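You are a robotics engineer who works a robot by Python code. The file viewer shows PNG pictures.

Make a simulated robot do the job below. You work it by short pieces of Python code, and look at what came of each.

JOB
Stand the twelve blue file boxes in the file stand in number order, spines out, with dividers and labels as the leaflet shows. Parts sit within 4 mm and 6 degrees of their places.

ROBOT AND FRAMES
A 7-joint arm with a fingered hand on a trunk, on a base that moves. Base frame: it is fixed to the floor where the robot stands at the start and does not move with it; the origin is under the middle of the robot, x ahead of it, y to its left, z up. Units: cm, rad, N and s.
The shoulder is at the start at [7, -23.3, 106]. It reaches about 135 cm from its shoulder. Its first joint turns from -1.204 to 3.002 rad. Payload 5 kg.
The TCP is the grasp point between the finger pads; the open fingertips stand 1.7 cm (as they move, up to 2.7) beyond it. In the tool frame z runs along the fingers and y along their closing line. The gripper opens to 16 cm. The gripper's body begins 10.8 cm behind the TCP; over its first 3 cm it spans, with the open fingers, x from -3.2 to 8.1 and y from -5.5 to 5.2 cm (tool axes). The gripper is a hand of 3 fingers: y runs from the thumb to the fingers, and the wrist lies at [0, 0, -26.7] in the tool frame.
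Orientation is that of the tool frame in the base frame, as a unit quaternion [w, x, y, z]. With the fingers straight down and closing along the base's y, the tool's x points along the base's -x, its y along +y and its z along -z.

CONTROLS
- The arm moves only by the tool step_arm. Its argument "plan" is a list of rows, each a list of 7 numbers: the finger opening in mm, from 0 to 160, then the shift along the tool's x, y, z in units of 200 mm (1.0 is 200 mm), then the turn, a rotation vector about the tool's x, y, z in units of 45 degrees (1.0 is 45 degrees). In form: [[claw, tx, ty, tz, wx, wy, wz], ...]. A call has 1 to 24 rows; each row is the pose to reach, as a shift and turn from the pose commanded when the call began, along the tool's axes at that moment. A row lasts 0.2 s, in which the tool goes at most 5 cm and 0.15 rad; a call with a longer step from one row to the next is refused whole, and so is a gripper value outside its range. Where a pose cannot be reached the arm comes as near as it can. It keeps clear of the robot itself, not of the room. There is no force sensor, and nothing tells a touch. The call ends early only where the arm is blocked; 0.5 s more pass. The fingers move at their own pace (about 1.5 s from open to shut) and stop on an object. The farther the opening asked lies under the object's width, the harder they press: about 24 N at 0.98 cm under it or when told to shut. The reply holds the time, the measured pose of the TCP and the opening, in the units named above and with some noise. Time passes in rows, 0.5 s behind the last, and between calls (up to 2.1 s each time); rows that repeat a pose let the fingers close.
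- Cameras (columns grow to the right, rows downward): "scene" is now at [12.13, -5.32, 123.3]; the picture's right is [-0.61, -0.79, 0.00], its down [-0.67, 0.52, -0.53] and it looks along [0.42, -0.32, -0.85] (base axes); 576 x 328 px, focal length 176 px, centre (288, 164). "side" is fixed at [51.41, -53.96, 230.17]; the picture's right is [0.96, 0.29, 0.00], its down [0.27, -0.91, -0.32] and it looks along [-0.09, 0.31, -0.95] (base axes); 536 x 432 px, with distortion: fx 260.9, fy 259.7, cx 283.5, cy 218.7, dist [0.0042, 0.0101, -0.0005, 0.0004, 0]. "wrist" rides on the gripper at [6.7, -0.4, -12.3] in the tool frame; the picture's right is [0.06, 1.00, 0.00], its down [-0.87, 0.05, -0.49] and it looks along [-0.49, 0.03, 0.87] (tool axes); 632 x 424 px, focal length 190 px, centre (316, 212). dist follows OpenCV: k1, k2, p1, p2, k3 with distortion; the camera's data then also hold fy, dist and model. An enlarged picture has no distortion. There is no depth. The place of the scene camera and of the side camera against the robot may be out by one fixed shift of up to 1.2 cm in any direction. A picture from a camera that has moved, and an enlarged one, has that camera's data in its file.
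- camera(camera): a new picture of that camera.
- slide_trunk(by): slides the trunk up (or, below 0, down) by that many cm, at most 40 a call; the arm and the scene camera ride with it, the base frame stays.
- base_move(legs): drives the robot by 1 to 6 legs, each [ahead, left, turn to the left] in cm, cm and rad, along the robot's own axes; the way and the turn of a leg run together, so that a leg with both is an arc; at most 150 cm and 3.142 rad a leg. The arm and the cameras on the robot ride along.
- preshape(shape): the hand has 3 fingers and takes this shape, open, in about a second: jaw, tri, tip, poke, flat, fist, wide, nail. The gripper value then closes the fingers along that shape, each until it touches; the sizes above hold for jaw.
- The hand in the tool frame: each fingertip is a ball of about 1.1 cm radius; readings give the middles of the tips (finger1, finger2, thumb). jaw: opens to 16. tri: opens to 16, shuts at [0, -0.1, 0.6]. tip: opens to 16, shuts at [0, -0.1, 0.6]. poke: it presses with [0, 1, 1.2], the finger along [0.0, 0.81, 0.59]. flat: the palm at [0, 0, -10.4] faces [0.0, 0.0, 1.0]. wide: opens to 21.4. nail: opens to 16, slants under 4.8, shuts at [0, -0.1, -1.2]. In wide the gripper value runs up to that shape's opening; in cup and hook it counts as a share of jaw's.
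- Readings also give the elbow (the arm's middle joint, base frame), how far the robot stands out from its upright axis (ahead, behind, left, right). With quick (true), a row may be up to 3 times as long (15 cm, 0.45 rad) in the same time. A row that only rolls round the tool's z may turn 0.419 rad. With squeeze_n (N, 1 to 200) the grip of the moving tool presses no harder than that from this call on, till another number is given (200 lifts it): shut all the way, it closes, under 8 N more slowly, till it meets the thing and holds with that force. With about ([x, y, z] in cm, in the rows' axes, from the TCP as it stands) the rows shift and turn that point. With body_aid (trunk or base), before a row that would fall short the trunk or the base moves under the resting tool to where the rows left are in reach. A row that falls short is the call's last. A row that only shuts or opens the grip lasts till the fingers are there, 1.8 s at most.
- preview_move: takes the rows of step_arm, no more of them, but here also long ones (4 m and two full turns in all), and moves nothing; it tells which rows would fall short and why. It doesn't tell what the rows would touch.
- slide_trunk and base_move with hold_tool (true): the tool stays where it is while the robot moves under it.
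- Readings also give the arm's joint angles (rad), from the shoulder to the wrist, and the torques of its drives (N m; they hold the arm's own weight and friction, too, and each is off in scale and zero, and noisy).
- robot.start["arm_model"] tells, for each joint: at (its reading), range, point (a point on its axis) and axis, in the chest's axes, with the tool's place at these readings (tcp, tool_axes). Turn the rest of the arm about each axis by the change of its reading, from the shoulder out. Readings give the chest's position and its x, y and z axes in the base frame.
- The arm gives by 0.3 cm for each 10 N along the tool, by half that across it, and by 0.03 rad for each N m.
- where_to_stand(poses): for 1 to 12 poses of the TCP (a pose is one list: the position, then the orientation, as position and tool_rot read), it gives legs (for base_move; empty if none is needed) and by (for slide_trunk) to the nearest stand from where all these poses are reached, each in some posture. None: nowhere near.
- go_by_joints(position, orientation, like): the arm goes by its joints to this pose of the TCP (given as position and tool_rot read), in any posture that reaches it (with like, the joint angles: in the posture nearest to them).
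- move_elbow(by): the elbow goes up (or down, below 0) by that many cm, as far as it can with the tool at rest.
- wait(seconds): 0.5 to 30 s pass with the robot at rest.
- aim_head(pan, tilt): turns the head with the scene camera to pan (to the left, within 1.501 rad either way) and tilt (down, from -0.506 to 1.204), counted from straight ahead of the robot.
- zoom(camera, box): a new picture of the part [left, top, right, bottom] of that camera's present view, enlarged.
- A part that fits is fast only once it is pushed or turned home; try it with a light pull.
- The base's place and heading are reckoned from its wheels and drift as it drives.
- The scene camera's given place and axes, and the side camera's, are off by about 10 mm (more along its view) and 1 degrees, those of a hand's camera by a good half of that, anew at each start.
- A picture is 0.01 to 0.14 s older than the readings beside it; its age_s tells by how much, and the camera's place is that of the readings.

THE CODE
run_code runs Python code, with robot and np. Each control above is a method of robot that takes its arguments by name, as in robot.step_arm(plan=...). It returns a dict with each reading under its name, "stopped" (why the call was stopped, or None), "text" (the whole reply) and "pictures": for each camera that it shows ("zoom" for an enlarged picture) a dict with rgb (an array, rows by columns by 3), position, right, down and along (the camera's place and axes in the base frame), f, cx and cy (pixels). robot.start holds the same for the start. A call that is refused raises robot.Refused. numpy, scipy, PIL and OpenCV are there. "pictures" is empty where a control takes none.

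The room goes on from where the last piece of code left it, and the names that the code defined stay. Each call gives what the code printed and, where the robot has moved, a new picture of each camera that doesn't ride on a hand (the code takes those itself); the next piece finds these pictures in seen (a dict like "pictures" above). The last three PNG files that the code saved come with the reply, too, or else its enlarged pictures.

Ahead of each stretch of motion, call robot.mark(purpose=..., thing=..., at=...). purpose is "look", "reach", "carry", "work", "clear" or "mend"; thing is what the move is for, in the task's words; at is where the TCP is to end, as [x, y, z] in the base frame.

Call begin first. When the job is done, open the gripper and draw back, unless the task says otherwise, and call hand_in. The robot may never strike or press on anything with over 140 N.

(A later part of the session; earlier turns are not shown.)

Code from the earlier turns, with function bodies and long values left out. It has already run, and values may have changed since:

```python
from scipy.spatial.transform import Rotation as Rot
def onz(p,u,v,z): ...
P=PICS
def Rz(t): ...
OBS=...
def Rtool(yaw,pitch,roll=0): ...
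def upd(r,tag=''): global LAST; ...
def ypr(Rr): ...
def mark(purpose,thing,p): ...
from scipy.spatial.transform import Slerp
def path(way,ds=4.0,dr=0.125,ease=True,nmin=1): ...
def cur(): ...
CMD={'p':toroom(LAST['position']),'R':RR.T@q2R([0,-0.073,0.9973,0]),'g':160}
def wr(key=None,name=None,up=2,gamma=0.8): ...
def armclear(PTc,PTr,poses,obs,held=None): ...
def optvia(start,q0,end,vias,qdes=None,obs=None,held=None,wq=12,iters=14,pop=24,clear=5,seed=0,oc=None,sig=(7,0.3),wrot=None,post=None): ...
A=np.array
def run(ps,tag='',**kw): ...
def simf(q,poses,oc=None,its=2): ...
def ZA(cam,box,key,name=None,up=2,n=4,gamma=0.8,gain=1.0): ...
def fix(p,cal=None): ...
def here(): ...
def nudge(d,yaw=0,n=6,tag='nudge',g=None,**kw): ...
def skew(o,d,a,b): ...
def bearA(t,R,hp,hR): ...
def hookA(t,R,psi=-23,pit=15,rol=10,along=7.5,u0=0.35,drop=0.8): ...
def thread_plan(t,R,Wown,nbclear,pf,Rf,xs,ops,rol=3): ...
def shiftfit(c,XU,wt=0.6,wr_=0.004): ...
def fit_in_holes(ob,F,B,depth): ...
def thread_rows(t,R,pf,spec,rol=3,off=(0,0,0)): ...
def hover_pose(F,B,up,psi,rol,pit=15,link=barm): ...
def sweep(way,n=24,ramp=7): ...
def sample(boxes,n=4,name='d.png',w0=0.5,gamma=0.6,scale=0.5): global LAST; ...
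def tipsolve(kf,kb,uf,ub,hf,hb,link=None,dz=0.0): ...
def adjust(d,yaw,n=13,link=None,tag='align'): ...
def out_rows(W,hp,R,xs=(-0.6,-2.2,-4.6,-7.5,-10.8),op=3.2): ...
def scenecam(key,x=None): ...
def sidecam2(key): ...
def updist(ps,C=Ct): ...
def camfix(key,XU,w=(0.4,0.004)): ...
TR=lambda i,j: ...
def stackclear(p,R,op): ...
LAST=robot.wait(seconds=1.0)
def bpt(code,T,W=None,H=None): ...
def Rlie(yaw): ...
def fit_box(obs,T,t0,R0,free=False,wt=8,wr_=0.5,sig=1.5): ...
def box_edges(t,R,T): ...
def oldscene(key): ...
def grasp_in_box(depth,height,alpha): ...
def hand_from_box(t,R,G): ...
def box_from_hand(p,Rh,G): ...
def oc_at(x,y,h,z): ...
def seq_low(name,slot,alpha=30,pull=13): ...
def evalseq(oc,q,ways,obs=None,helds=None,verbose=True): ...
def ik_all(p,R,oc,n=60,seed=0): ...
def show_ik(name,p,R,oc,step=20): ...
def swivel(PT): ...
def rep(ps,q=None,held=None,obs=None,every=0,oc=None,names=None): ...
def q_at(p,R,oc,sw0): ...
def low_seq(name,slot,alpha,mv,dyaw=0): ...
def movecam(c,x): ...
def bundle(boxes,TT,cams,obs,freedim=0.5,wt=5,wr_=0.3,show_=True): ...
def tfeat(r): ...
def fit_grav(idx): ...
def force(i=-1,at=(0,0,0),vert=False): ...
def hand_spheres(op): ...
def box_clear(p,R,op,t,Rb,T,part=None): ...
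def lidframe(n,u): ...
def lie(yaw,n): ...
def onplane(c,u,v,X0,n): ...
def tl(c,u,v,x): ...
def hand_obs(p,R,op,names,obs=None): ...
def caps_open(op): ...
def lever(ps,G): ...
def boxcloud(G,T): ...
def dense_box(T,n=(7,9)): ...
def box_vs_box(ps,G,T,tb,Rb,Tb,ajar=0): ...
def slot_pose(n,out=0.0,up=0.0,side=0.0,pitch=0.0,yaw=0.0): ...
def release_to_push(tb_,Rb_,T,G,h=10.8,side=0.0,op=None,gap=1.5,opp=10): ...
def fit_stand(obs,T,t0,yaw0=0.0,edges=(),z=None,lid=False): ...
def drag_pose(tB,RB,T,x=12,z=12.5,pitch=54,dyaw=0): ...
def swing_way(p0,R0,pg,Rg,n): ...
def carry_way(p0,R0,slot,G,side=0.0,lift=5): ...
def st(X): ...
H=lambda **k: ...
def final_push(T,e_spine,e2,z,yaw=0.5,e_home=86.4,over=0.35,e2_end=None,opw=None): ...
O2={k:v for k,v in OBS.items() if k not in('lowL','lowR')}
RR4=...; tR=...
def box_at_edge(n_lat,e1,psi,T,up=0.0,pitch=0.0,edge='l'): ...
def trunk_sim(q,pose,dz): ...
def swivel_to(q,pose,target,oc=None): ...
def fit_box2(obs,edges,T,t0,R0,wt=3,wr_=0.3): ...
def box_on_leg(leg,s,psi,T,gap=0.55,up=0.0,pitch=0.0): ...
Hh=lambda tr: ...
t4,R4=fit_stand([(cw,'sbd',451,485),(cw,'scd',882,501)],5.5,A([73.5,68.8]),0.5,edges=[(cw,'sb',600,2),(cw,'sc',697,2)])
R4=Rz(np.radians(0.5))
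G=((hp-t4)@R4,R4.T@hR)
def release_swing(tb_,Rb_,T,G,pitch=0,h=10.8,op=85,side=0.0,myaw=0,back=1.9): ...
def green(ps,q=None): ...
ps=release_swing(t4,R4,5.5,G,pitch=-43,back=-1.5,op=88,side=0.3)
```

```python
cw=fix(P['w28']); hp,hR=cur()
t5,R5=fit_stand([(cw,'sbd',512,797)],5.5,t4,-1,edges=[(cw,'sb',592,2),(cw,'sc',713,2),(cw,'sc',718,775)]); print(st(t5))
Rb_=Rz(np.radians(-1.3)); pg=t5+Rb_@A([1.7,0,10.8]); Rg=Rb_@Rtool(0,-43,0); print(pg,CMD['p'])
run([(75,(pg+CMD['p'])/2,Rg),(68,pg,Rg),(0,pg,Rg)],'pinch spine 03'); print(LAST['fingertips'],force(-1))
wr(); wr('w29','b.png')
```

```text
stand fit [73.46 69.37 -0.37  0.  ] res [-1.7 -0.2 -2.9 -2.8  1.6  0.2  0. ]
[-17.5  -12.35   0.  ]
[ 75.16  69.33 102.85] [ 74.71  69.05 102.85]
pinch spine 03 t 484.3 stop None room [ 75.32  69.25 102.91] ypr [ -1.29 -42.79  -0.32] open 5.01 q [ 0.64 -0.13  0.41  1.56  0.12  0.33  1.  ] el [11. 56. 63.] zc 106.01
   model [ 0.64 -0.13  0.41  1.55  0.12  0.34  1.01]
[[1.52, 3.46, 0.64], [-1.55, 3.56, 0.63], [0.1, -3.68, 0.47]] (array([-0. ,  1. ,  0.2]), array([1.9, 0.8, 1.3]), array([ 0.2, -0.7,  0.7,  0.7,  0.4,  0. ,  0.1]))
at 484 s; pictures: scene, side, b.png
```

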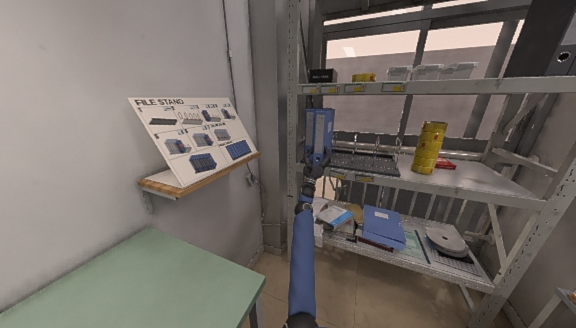

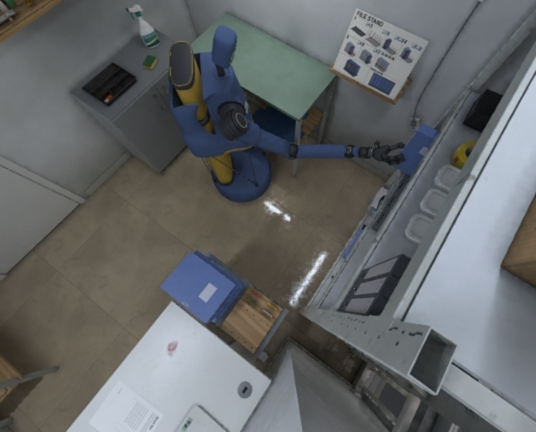

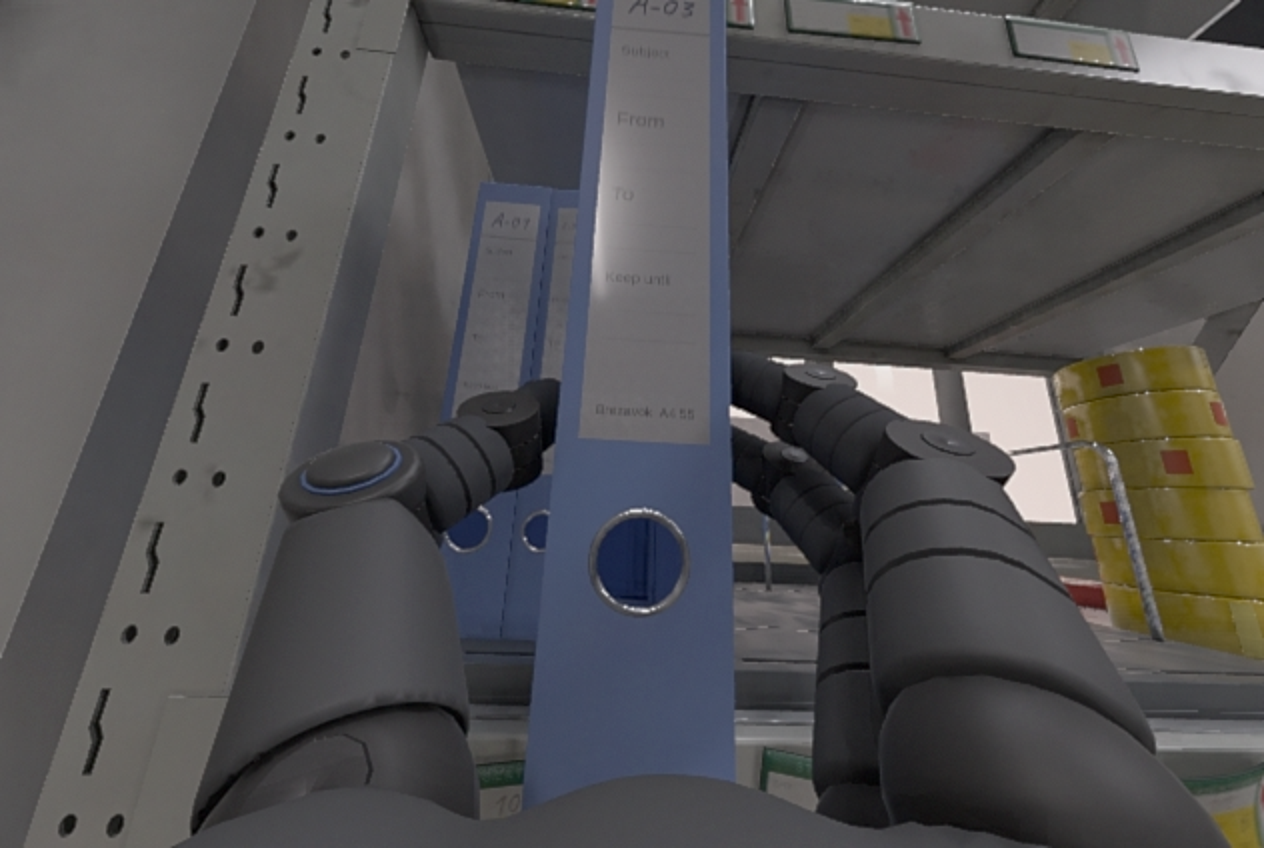

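```python
hp,hR=cur(); G=((hp-t5)@Rb_,Rb_.T@hR); print(G[0],ypr(G[1]))
H=lambda **k:(0,)+hand_from_box(*slot_pose(3,**k),G)
dz=CMD['p'][2]-H(out=5)[1][2]
w=[here(),H(out=9.5,side=-0.4,yaw=1.2,up=dz),H(out=5.5,side=-0.35,yaw=2,up=dz),H(out=3.7,side=-0.25,yaw=1.5,up=dz)]
ps=path(w,ds=1.3); rep(ps,obs=O2); print(ps[-1][1],hand_obs(ps[-1][1],ps[-1][2],7,['mid','tray','d2']))
mark('carry','file box 03',ps[-1][1])
run(ps,'slide 03'); print(LAST['fingertips'],force(-1))
wr(); wr('w30','b.png')
z=ZA('scene',[290,100,390,175],'s30','a.png',up=2,n=3)
```

```text
[ 1.86 -0.08 10.86] [  0.01 -42.79  -0.32]
rows 9 q [ 0.74 -0.02  0.46  1.33  0.06  0.38  1.1 ] sw -19 marg 0.28 j2 err 0.00 body 3.7 green 4.3 arm 4.3 gleg hand -0.7 b1 [8, 0]
[ 84.78  68.79 102.85] {'mid': 1.6, 'tray': 3.7, 'd2': 3.2}
slide 03 t 486.6 stop None room [ 84.8   68.65 102.97] ypr [  1.72 -42.99  -0.14] open 4.98 q [ 0.74 -0.02  0.46  1.34  0.06  0.38  1.09] el [18. 54. 67.] zc 106.01
   model [ 0.74 -0.02  0.46  1.33  0.06  0.38  1.1 ]
[[1.52, 3.46, 0.64], [-1.55, 3.56, 0.63], [-0.07, -3.78, 0.54]] (array([-1.7,  1.2,  3.6]), array([1.8, 0.8, 1.2]), array([-3.7, -0.1,  1.7, -1.7,  1.1, -0.8,  0.1]))
at 487 s; pictures: scene, side, b.png, a.png
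```

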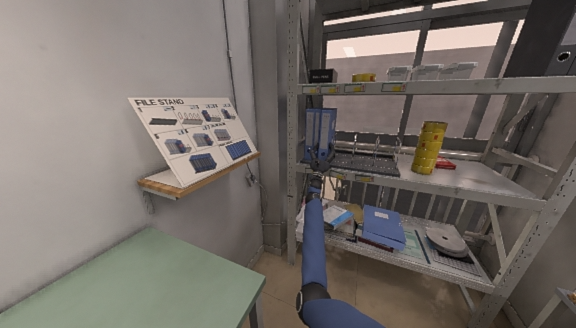

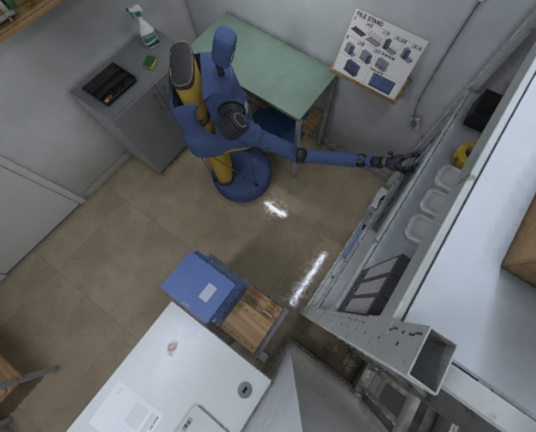

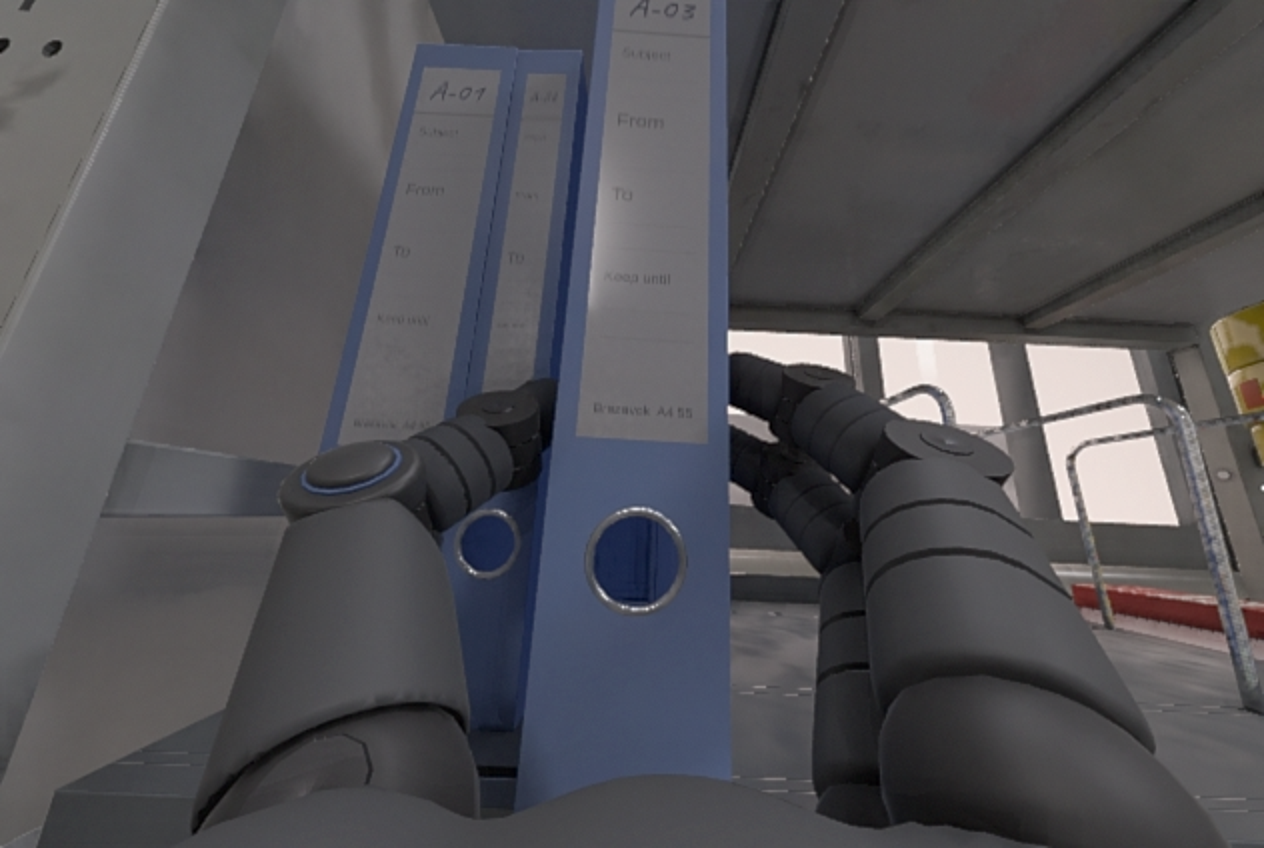

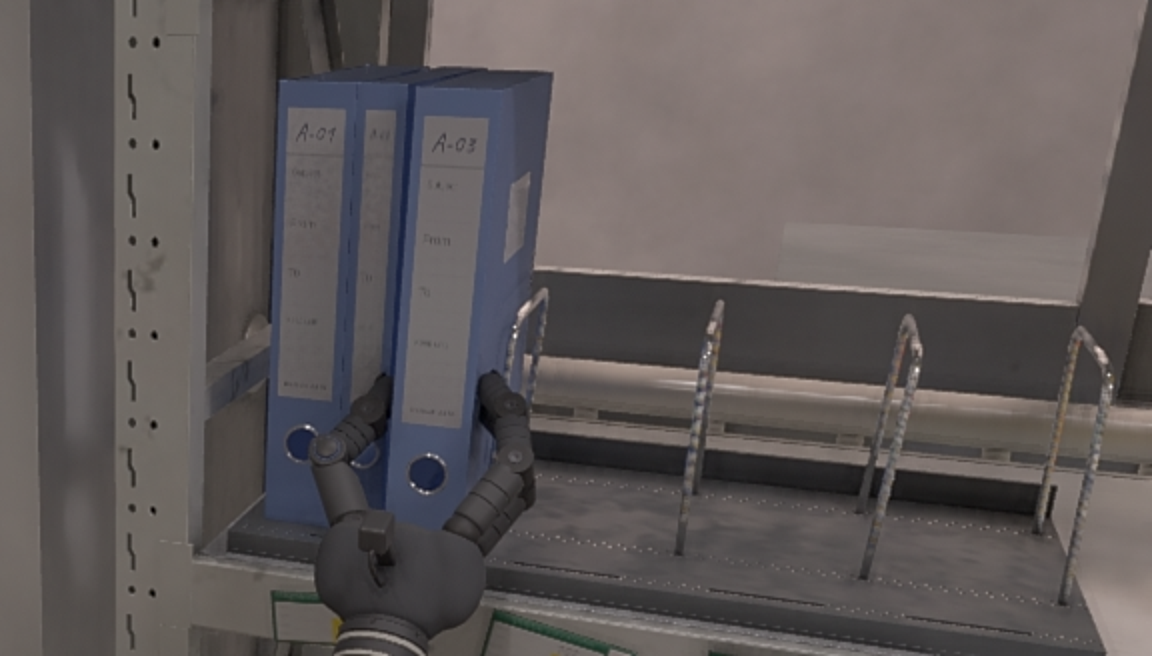

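```python
def final_push(T,e_spine,e2,z,yaw=0.5,e_home=86.4,over=0.35,e2_end=None,opw=None,pitch=0):
    g0,p0,R0=here(); Rp=Rtool(yaw,pitch,0); opw=opw or T*10+14; e2_end=e2 if e2_end is None else e2_end
    a_=np.radians(abs(pitch)); fr=0.5*np.cos(a_)+1.5*np.sin(a_)+1.1
    pb=A([e_spine-fr-0.8,e2,z]); pe=A([e_home-fr+over,e2_end,z])
    a=[(opw,p0,R0)]+path([(opw,p0,R0),(opw,pb,Rp)],ds=2.0)+[(0,pb,Rp)]
    return a,path([(0,pb,Rp),(0,pe,Rp)],ds=1.2)
a,b=final_push(5.5,82.95,69.15,102.85,e2_end=69.3,pitch=-43); rep(a+b,obs=O2)
mark('work','file box 03',b[-1][1])
run(a+b,'push 03'); print(LAST['fingertips'],force(-1))
wr(); wr('w31','b.png')
z=ZA('scene',[290,100,390,175],'s31','a.png',up=2,n=3)
z=ZA('scene',[355,195,425,250],'s32','c.png',up=2,n=3)
```

```text
rows 12 q [ 0.75 -0.03  0.46  1.33  0.07  0.4   1.07] sw -20 marg 0.32 j2 err 0.00 body 5.0 green 5.9 arm 5.9 gleg hand -0.7 b1 [0, 0]
push 03 t 493.1 stop None room [ 84.04  69.19 103.01] ypr [  0.26 -43.26  -0.05] open 0.0 q [ 0.74 -0.04  0.45  1.34  0.07  0.39  1.07] el [17. 55. 67.] zc 106.02
   model [ 0.75 -0.03  0.46  1.33  0.07  0.4   1.07]
[[1.45, 0.44, 0.49], [-1.54, 0.43, 0.4], [0.03, -0.43, 0.32]] (array([-4.6, -0.8,  3.2]), array([1.8, 0.8, 1.2]), array([-3.6,  0.1,  1.5, -3. ,  0.7, -1.5, -0. ]))
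at 495 s; pictures: scene, side, b.png, a.png, c.png
```

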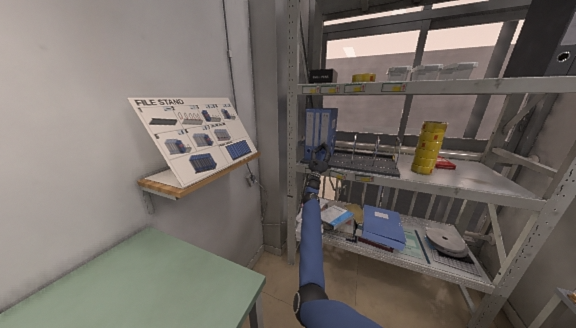

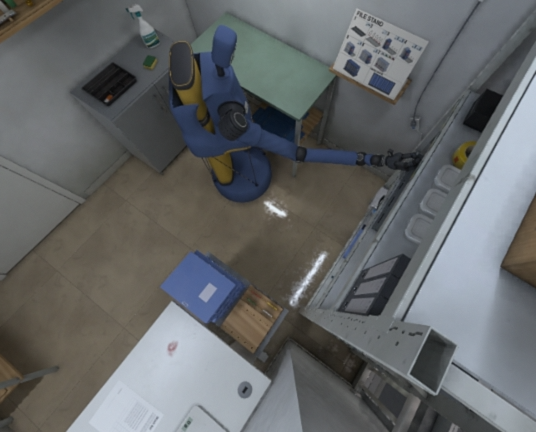

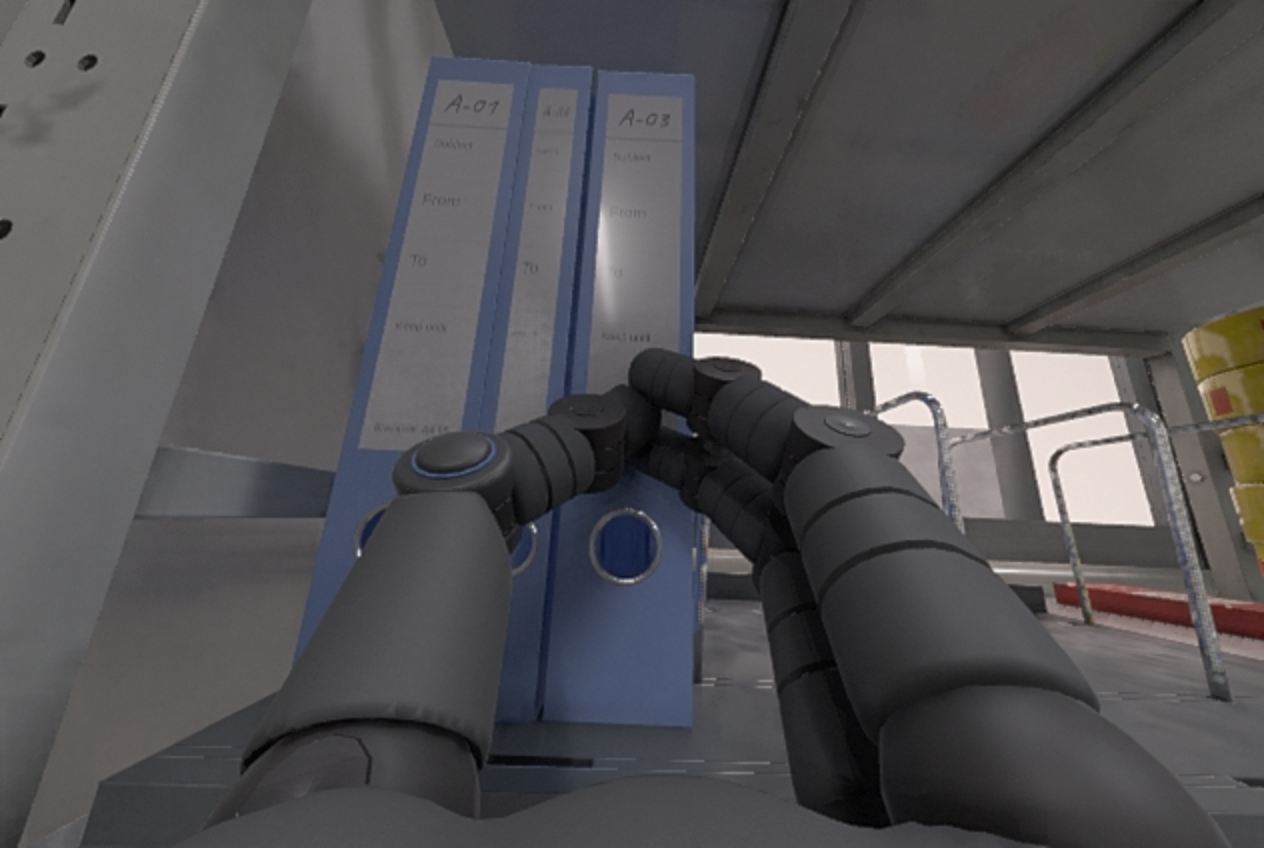

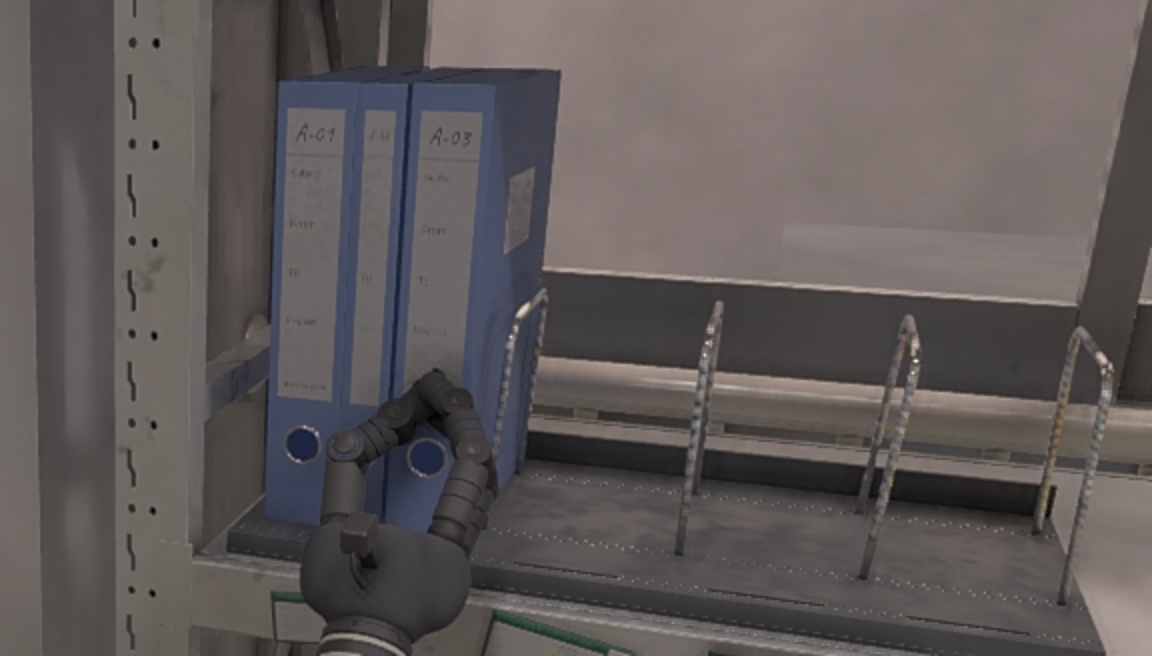

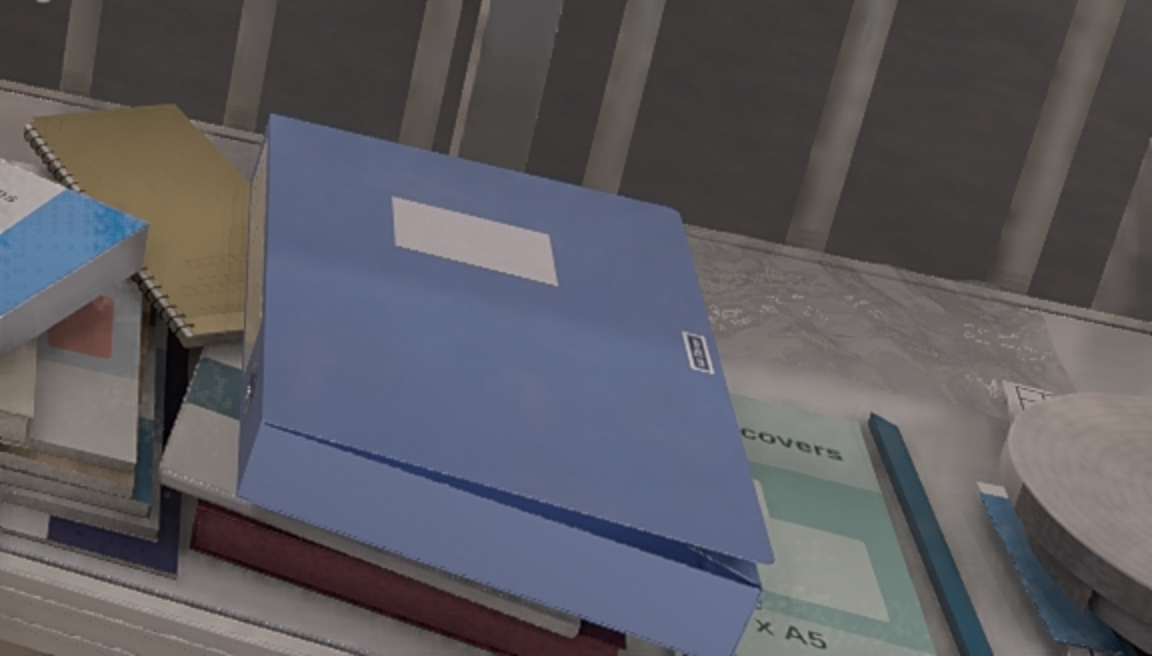

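```python
cw=fix(P['w31'])
for nm,(u,v) in dict(b2r=(535,722),b3l=(542,720),b3r=(692,726),slot1R=(594,762),H3=(1219,699)).items(): print(nm,st(onz(cw,u/2,v/2,92.05)))
for nm,(u,v) in dict(b1l=(432,57),b1r=(530,62),b2l=(531,65),b2r=(593,66),b3l=(599,70),b3r=(695,74)).items(): print(nm,st(onz(cw,u/2,v/2,92.05+31.8)))
tB,RB=tR,RR4
pd,Rd,n_,X=drag_pose(tB,RB,5.5,x=9.5,z=13.2,pitch=66); print(pd,ypr(Rd),X, box_clear(pd-n_*0.9,Rd,16,tB,RB,5.5,part=slice(30,45)), hand_obs(pd-n_*0.9,Rd,16,['low','mid']))
g0,p0,R0=here()
stt=[here(),(5,p0+A([-5.5,-1.5,-1]),R0)]
end=[(160,pd+n_*7+A([-4.5,0,0]),Rd),(160,pd+n_*3.0,Rd)]
for V in ([(60,A([72,56,88]),Rtool(0,-15,-15)),(150,A([73,38,67]),Rtool(5,40,-62))],[(60,A([72,56,88]),Rtool(-20,-15,-15)),(150,A([73,38,67]),Rtool(-15,40,-75))],[(60,A([72,56,88]),Rtool(20,-15,-15)),(150,A([73,38,67]),Rtool(25,40,-50))],[(60,A([72,45,92]),Rtool(0,-35,-15)),(150,A([73,32,67]),Rtool(5,30,-62))],[(60,A([72,64,80]),Rtool(0,5,-15)),(150,A([73,50,64]),Rtool(5,55,-62))]):
    ps,qk=sweep(stt+V+end,n=24,ramp=3); q1=rep(ps,obs=O2)
```

```text
b2r [-4.13 -9.21  0.  ]
b3l [-3.97 -9.44  0.  ]
b3r [ -4.01 -15.     0.  ]
slot1R [ -6.34 -11.5    0.  ]
H3 [  0.39 -42.49   0.  ]
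b1l [-4.2  -0.03 31.8 ]
b1r [-4.34 -5.5  31.8 ]
b2l [-4.2  -5.53 31.8 ]
b2r [-4.39 -9.02 31.8 ]
b3l [-4.22 -9.35 31.8 ]
b3r [ -4.4  -14.76  31.8 ]
[87.41 29.71 47.89] [ 14.57  65.85 -75.12] [95.99 29.63 49.89] 2.79 {'low': 0.9, 'mid': 7.6}
sweep: max step 4.1 0.154
rows 24 q [ 0.56  0.39  0.74  1.19 -0.13 -1.45  0.06] sw -6 marg 0.22 j2 err 0.03 body 0.3 green 5.8 arm 3.6 mid hand 0.3 b1 [0, 0]
sweep: max step 4.2 0.168
rows 24 q [ 0.84  0.29  0.91  1.05  1.07 -1.21 -1.29] sw -40 marg 0.01 j5 err 0.05 body -0.6 green 0.4 arm 0.4 gleg hand 0.3 b1 [0, 0]
sweep: max step 4.0 0.14
rows 24 q [ 0.49  0.81  0.22  1.02 -1.16 -0.96  1.45] sw 44 marg 0.05 j5 err 0.02 body 2.7 green 6.3 arm 2.0 mid hand 0.3 b1 [0, 0]
sweep: max step 4.9 0.168
rows 24 q [ 0.53  0.52  0.68  1.11 -0.81 -1.37  0.76] sw 8 marg 0.31 j2 err 0.05 body 3.0 green 6.3 arm 3.9 mid hand 0.3 b1 [0, 0]
sweep: max step 4.9 0.179
rows 24 q [ 0.74  0.32  0.79  1.09  0.89 -1.34 -1.  ] sw -28 marg 0.01 j5 err 0.10 body -1.0 green 1.1 arm 1.1 gleg hand 0.3 b1 [0, 0]
at 495 s; pictures: none, as the robot has not moved
```

```python
mark('work','file box 03',CMD['p']+A([0,-0.55,0]))
nudge([0,-0.55,0],n=2,tag='centre 03'); print(force(-1))
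wr(); wr('w32','b.png')
z=ZA('wrist',[230,330,390,400],'z1','c.png',up=2,n=3,gamma=0.7)
```

```text
centre 03 t 495.9 stop None room [ 84.2   68.79 102.93] ypr [  0.54 -43.16  -0.09] open 0.0 q [ 0.74 -0.03  0.46  1.35  0.07  0.39  1.07] el [18. 55. 67.] zc 106.01
   model [ 0.74 -0.03  0.46  1.33  0.07  0.39  1.08]
(array([-6.1,  0.5,  2.8]), array([1.8, 0.8, 1.2]), array([-3.4,  2.9,  2.9, -3.3,  1.1, -1.4,  0. ]))
at 497 s; pictures: scene, side, b.png, c.png
```

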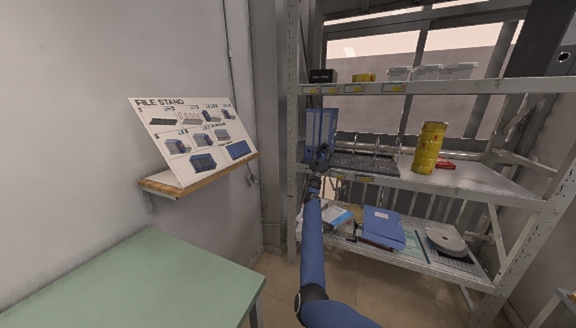

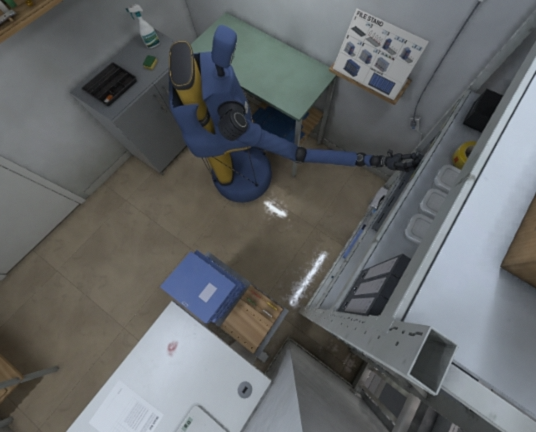

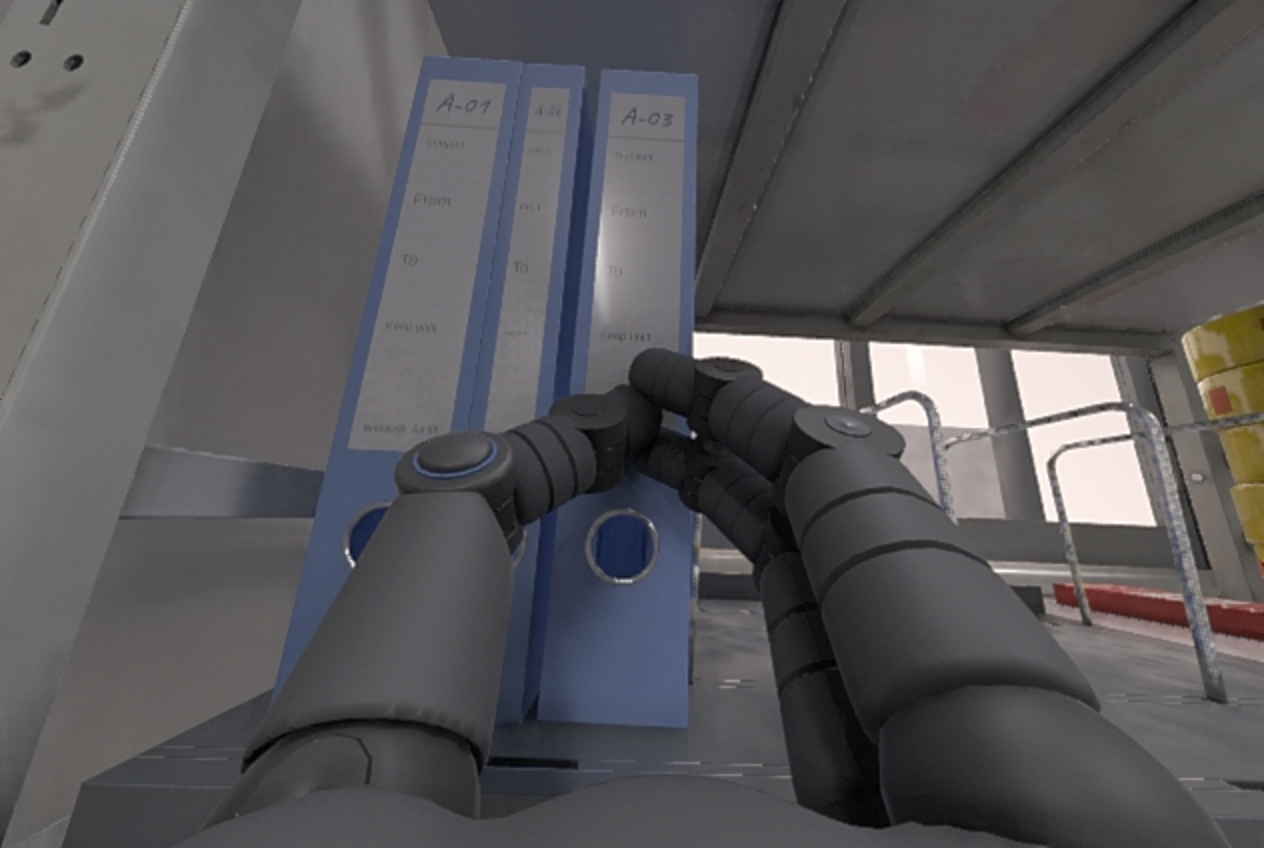

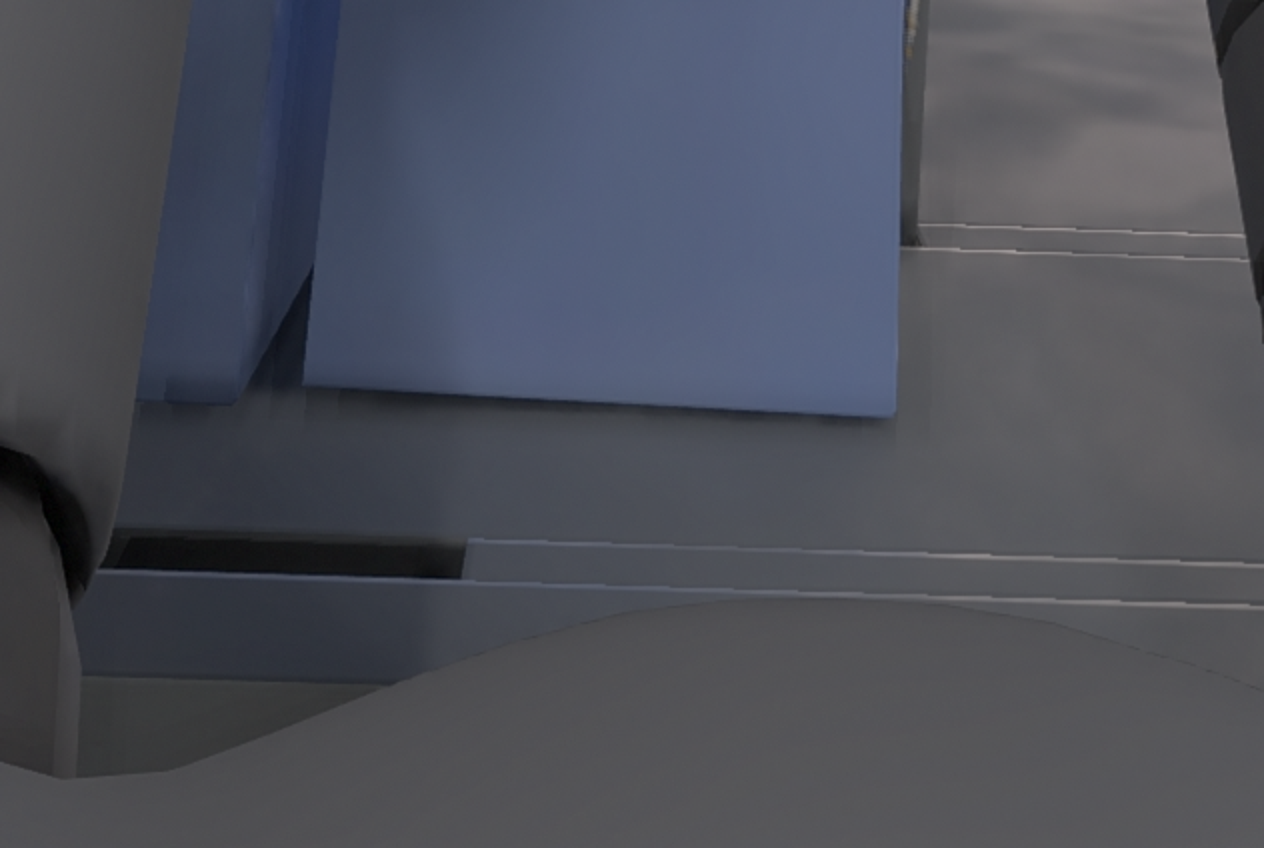

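```python
g0,p0,R0=here()
w=[here(),(0,A([82.6,70.3,102.6]),R0),(0,A([82.6,76.3,102.2]),R0),(0,A([84.15,77.8,102.0]),R0)]
ps=path(w,ds=2.5)+[(0,A([84.2,77.8-s,102.0]),R0) for s in (0.35,0.75)]
rep(ps,obs=O2); print(hand_obs(ps[-3][1],R0,0,['postL','mid','tray']))
```

```text
rows 8 q [ 0.82 -0.07  0.42  1.18  0.11  0.5   1.03] sw -22 marg 0.32 j2 err 0.00 body 5.9 green 5.2 arm 5.2 gleg hand -0.0 b1 [6, 0]
{'postL': 1.0, 'mid': 2.2, 'tray': 3.6}
at 497 s; pictures: none, as the robot has not moved
```

```python
mark('work','file box 01',ps[-1][1])
run(ps,'centre 01'); print(force(-1))
wr(); wr('w33','b.png')
z=ZA('wrist',[230,330,390,400],'z1','c.png',up=2,n=3,gamma=0.7)
z=ZA('scene',[295,108,355,170],'s33','a.png',up=2,n=3)
```

```text
centre 01 t 499.1 stop None room [ 84.    77.41 102.15] ypr [  0.54 -43.16  -0.09] open 0.0 q [ 0.81 -0.07  0.42  1.2   0.1   0.5   1.02] el [18. 58. 70.] zc 105.99
   model [ 0.82 -0.07  0.42  1.18  0.11  0.5   1.03]
(array([-7. ,  0.4,  1.8]), array([1.7, 0.8, 1.1]), array([-1.6,  3.7,  3.1, -3.2,  1.1, -1.2, -0.1]))
at 501 s; pictures: scene, side, b.png, c.png, a.png
```

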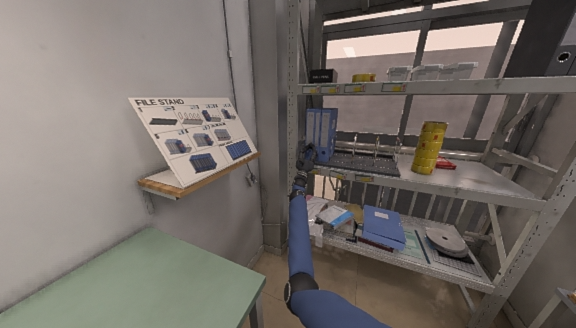

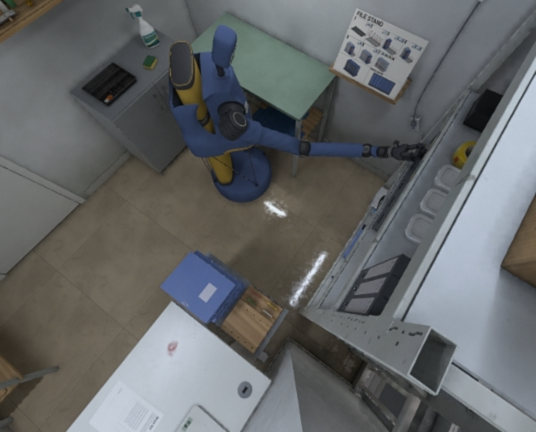

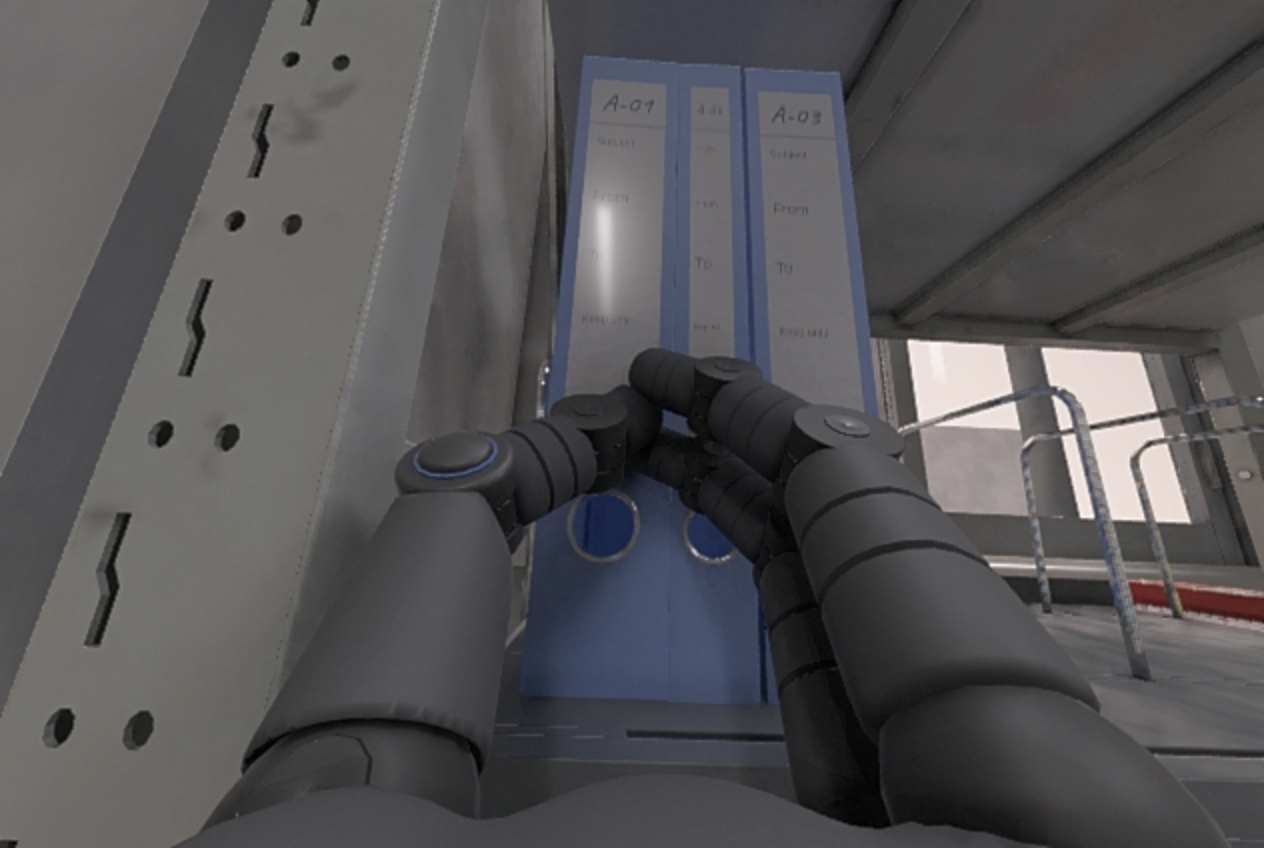

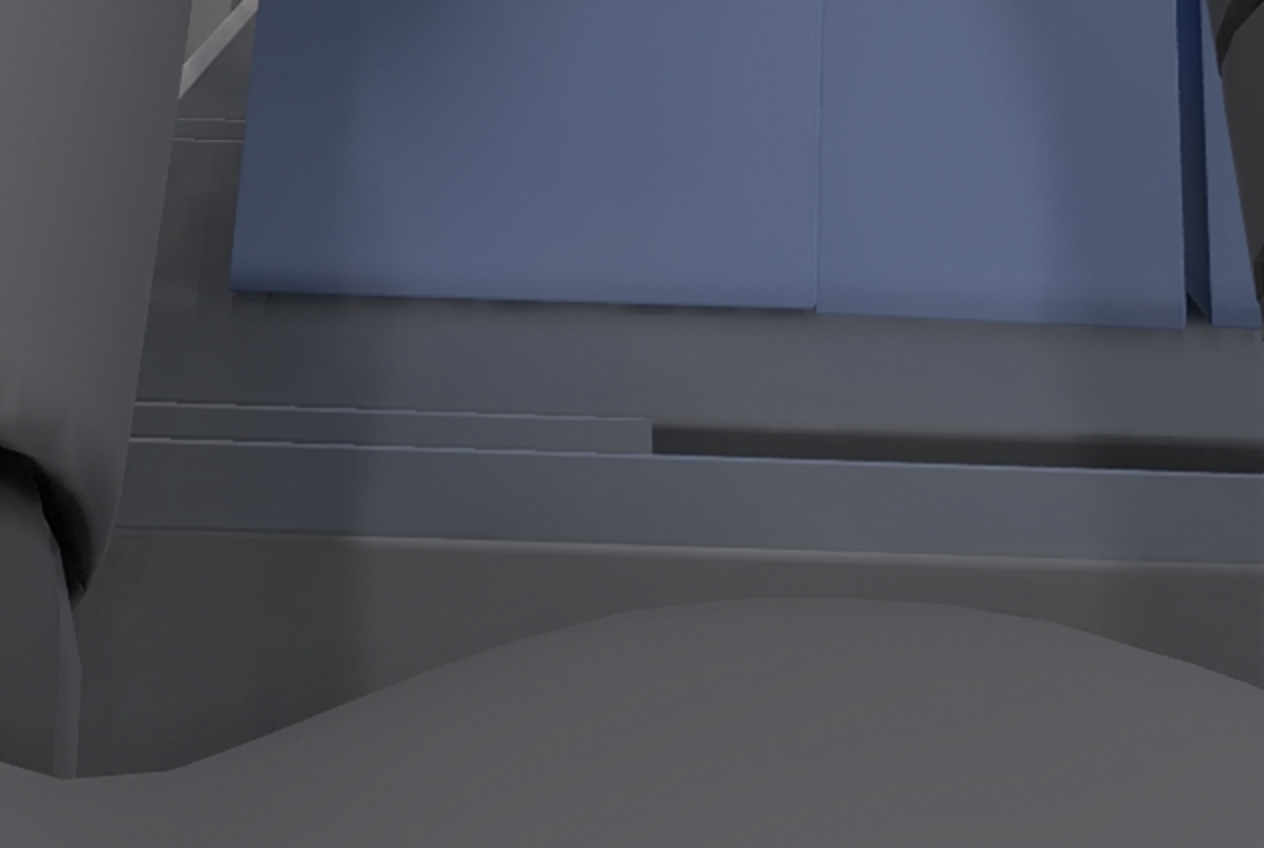

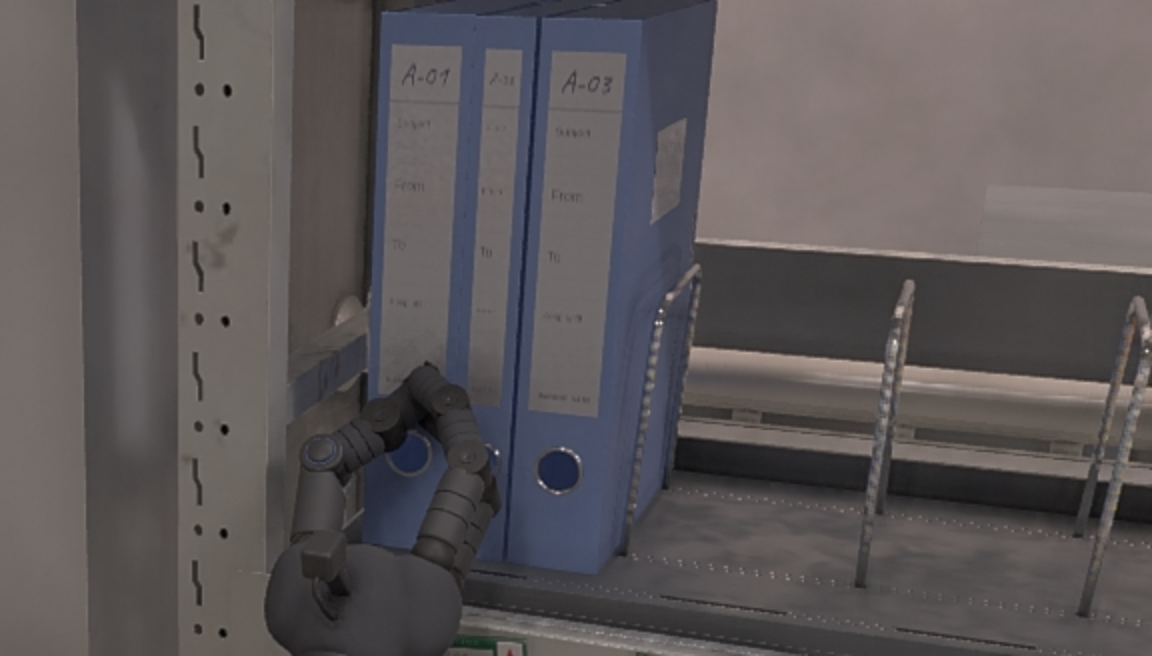

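```python
cz=fix(P['z1'])
for nm,(u,v) in dict(b1l=(230,293),b1r=(816,311),b2r=(1186,329),b3l=(1212,325),slot1L=(652,438),slotback=(652,422),slotfront=(652,455),front=(652,549)).items(): print(nm,st(onz(cz,u/2,v/2,92.05)))
```

```text
b1l [-4.55 -0.6   0.  ]
b1r [-4.47 -6.01  0.  ]
b2r [-4.55 -9.46  0.  ]
b3l [-4.45 -9.74  0.  ]
slot1L [-6.72 -4.44  0.  ]
slotback [-6.49 -4.44  0.  ]
slotfront [-6.96 -4.43  0.  ]
front [-8.12 -4.41  0.  ]
at 501 s; pictures: none, as the robot has not moved
```

```python
mark('work','file box 01',CMD['p']+A([0,-0.3,0]))
nudge([0,-0.32,0],n=1,tag='centre 01')
wr(); z=ZA('wrist',[230,330,390,400],'z1','c.png',up=2,n=3,gamma=0.7)
g0,p0,R0=here()
stt=[here(),(5,p0+A([-4.5,-2.5,-1]),R0)]
end=[(160,pd+n_*7+A([-4.5,0,0]),Rd),(160,pd+n_*3.0,Rd)]
V,c=optvia(stt,LAST['joint angles'],end,[(60,A([72,50,91]),Rtool(8,-30,-15)),(150,A([71,34,66]),Rtool(12,30,-58))],obs=O2,clear=4,iters=12,skip=2,sig=(4,0.2),post=lambda ps,Qs:0.3*abs(swivel(simf(Qs[-1],ps[-1:])[3][-1])-18))
print(c,[(v[1].round(0),ypr(v[2]).round(0)) for v in V])
ps,qk=sweep(stt+V+end,n=24,ramp=3); q1=rep(ps,obs=O2,every=3,names=['mid','tray','low'])
mv=-RB[:,2]*10; pe=pd-n_*0.9+mv; tP=tB+mv
ps2=path([ps[-1],(160,pd-n_*0.9,Rd)],ds=1.3)+path([(160,pd-n_*0.9,Rd),(160,pe,Rd)],ds=1.6); q2=rep(ps2,q=q1,obs=O2)
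G1=grasp_in_box(6.6,5.7,60); pg,Rg=hand_from_box(tP,RB,G1); print(pg,ypr(Rg),hand_obs(pg,Rg,8,['low']))
w=[(160,pe,Rd),(160,pe+n_*2.6+A([-0.3,0,0]),Rd),(140,pg+A([-5.8,0.5,2.8]),Rtool(-5,34,-84)),(115,pg+A([-4.5,1.7,1.2]),Rtool(-20,10,-84)),(80,pg,Rg)]
ps3=path(w,ds=2.5,dr=0.12); q3=rep(ps3,q=q2,obs=O2); print([box_clear(p[1],p[2],p[0]/10,tP,RB,5.5) for p in ps3])
```

```text
centre 01 t 501.9 stop None room [ 84.01  76.97 102.35] ypr [  0.54 -43.16  -0.09] open 0.0 q [ 0.81 -0.07  0.42  1.2   0.1   0.49  1.02] el [18. 58. 70.] zc 105.98
   model [ 0.81 -0.07  0.43  1.19  0.1   0.5   1.03]
42.184526335428714 [(array([72., 55., 85.]), array([ -1., -40., -17.])), (array([84., 37., 67.]), array([  6.,  27., -67.]))]
sweep: max step 4.9 0.171
rows 24 q [ 0.54  0.47  0.73  1.14 -0.61 -1.41  0.54] sw 2 marg 0.29 j2 err 0.02 body 2.2 green 4.2 arm 3.9 mid hand 0.3 b1 [0, 0]
    {'mid': 1.3, 'tray': 3.5, 'low': 6.9}
    [ 84.  77. 102.] [  1. -43.   0.] [ 0.81 -0.07  0.43  1.2   0.1   0.49  1.03] [18. 58. 70.] -21
    [76. 69. 98.] [  0. -42.  -5.] [ 0.6  -0.11  0.42  1.49  0.11  0.38  0.98] [10. 54. 62.] -20
    [72. 59. 88.] [ -0. -40. -13.] [ 0.4  -0.09  0.47  1.63  0.1   0.38  0.95] [ 4. 46. 56.] -16
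    [73. 50. 80.] [  7. -26. -31.] [ 0.24 -0.01  0.51  1.76  0.08  0.08  0.87] [ 1. 37. 52.] -8
    [79. 44. 75.] [ 10.  -3. -46.] [ 0.21  0.15  0.53  1.79  0.03 -0.42  0.77] [ 6. 29. 53.] 1
    [84. 39. 69.] [  8.  21. -63.] [ 0.25  0.33  0.51  1.71 -0.02 -0.89  0.65] [14. 23. 56.] 9
    [84. 32. 62.] [ 10.  46. -72.] [ 0.4   0.34  0.75  1.57 -0.5  -1.3   0.62] [19. 28. 59.] 0
    [85. 29. 53.] [ 15.  66. -75.] [ 0.52  0.42  0.79  1.25 -0.64 -1.49  0.53] [26. 27. 64.] -1
rows 13 q [ 0.4   0.3   0.85  1.41 -0.68 -1.49  0.55] sw -3 marg 0.52 j6 err 0.00 body 11.0 green 30.1 arm 4.4 mid hand 3.0 low [4, 1]
[78.42 32.5  47.64] [-28.88   3.5  -85.05] {'low': 0.7}
rows 14 q [ 0.29  0.57 -0.48  1.14  1.34 -0.66  0.55] sw 46 marg 0.13 j5 err 0.05 body 10.5 green 29.7 arm 12.2 mid hand 2.5 low [13, 1]
[0.26, 2.13, 2.79, 3.19, 3.57, 3.64, 3.12, 2.41, 1.91, 1.83, 2.09, 1.68, 1.42, 1.17]
at 502 s; pictures: scene, side, c.png
```

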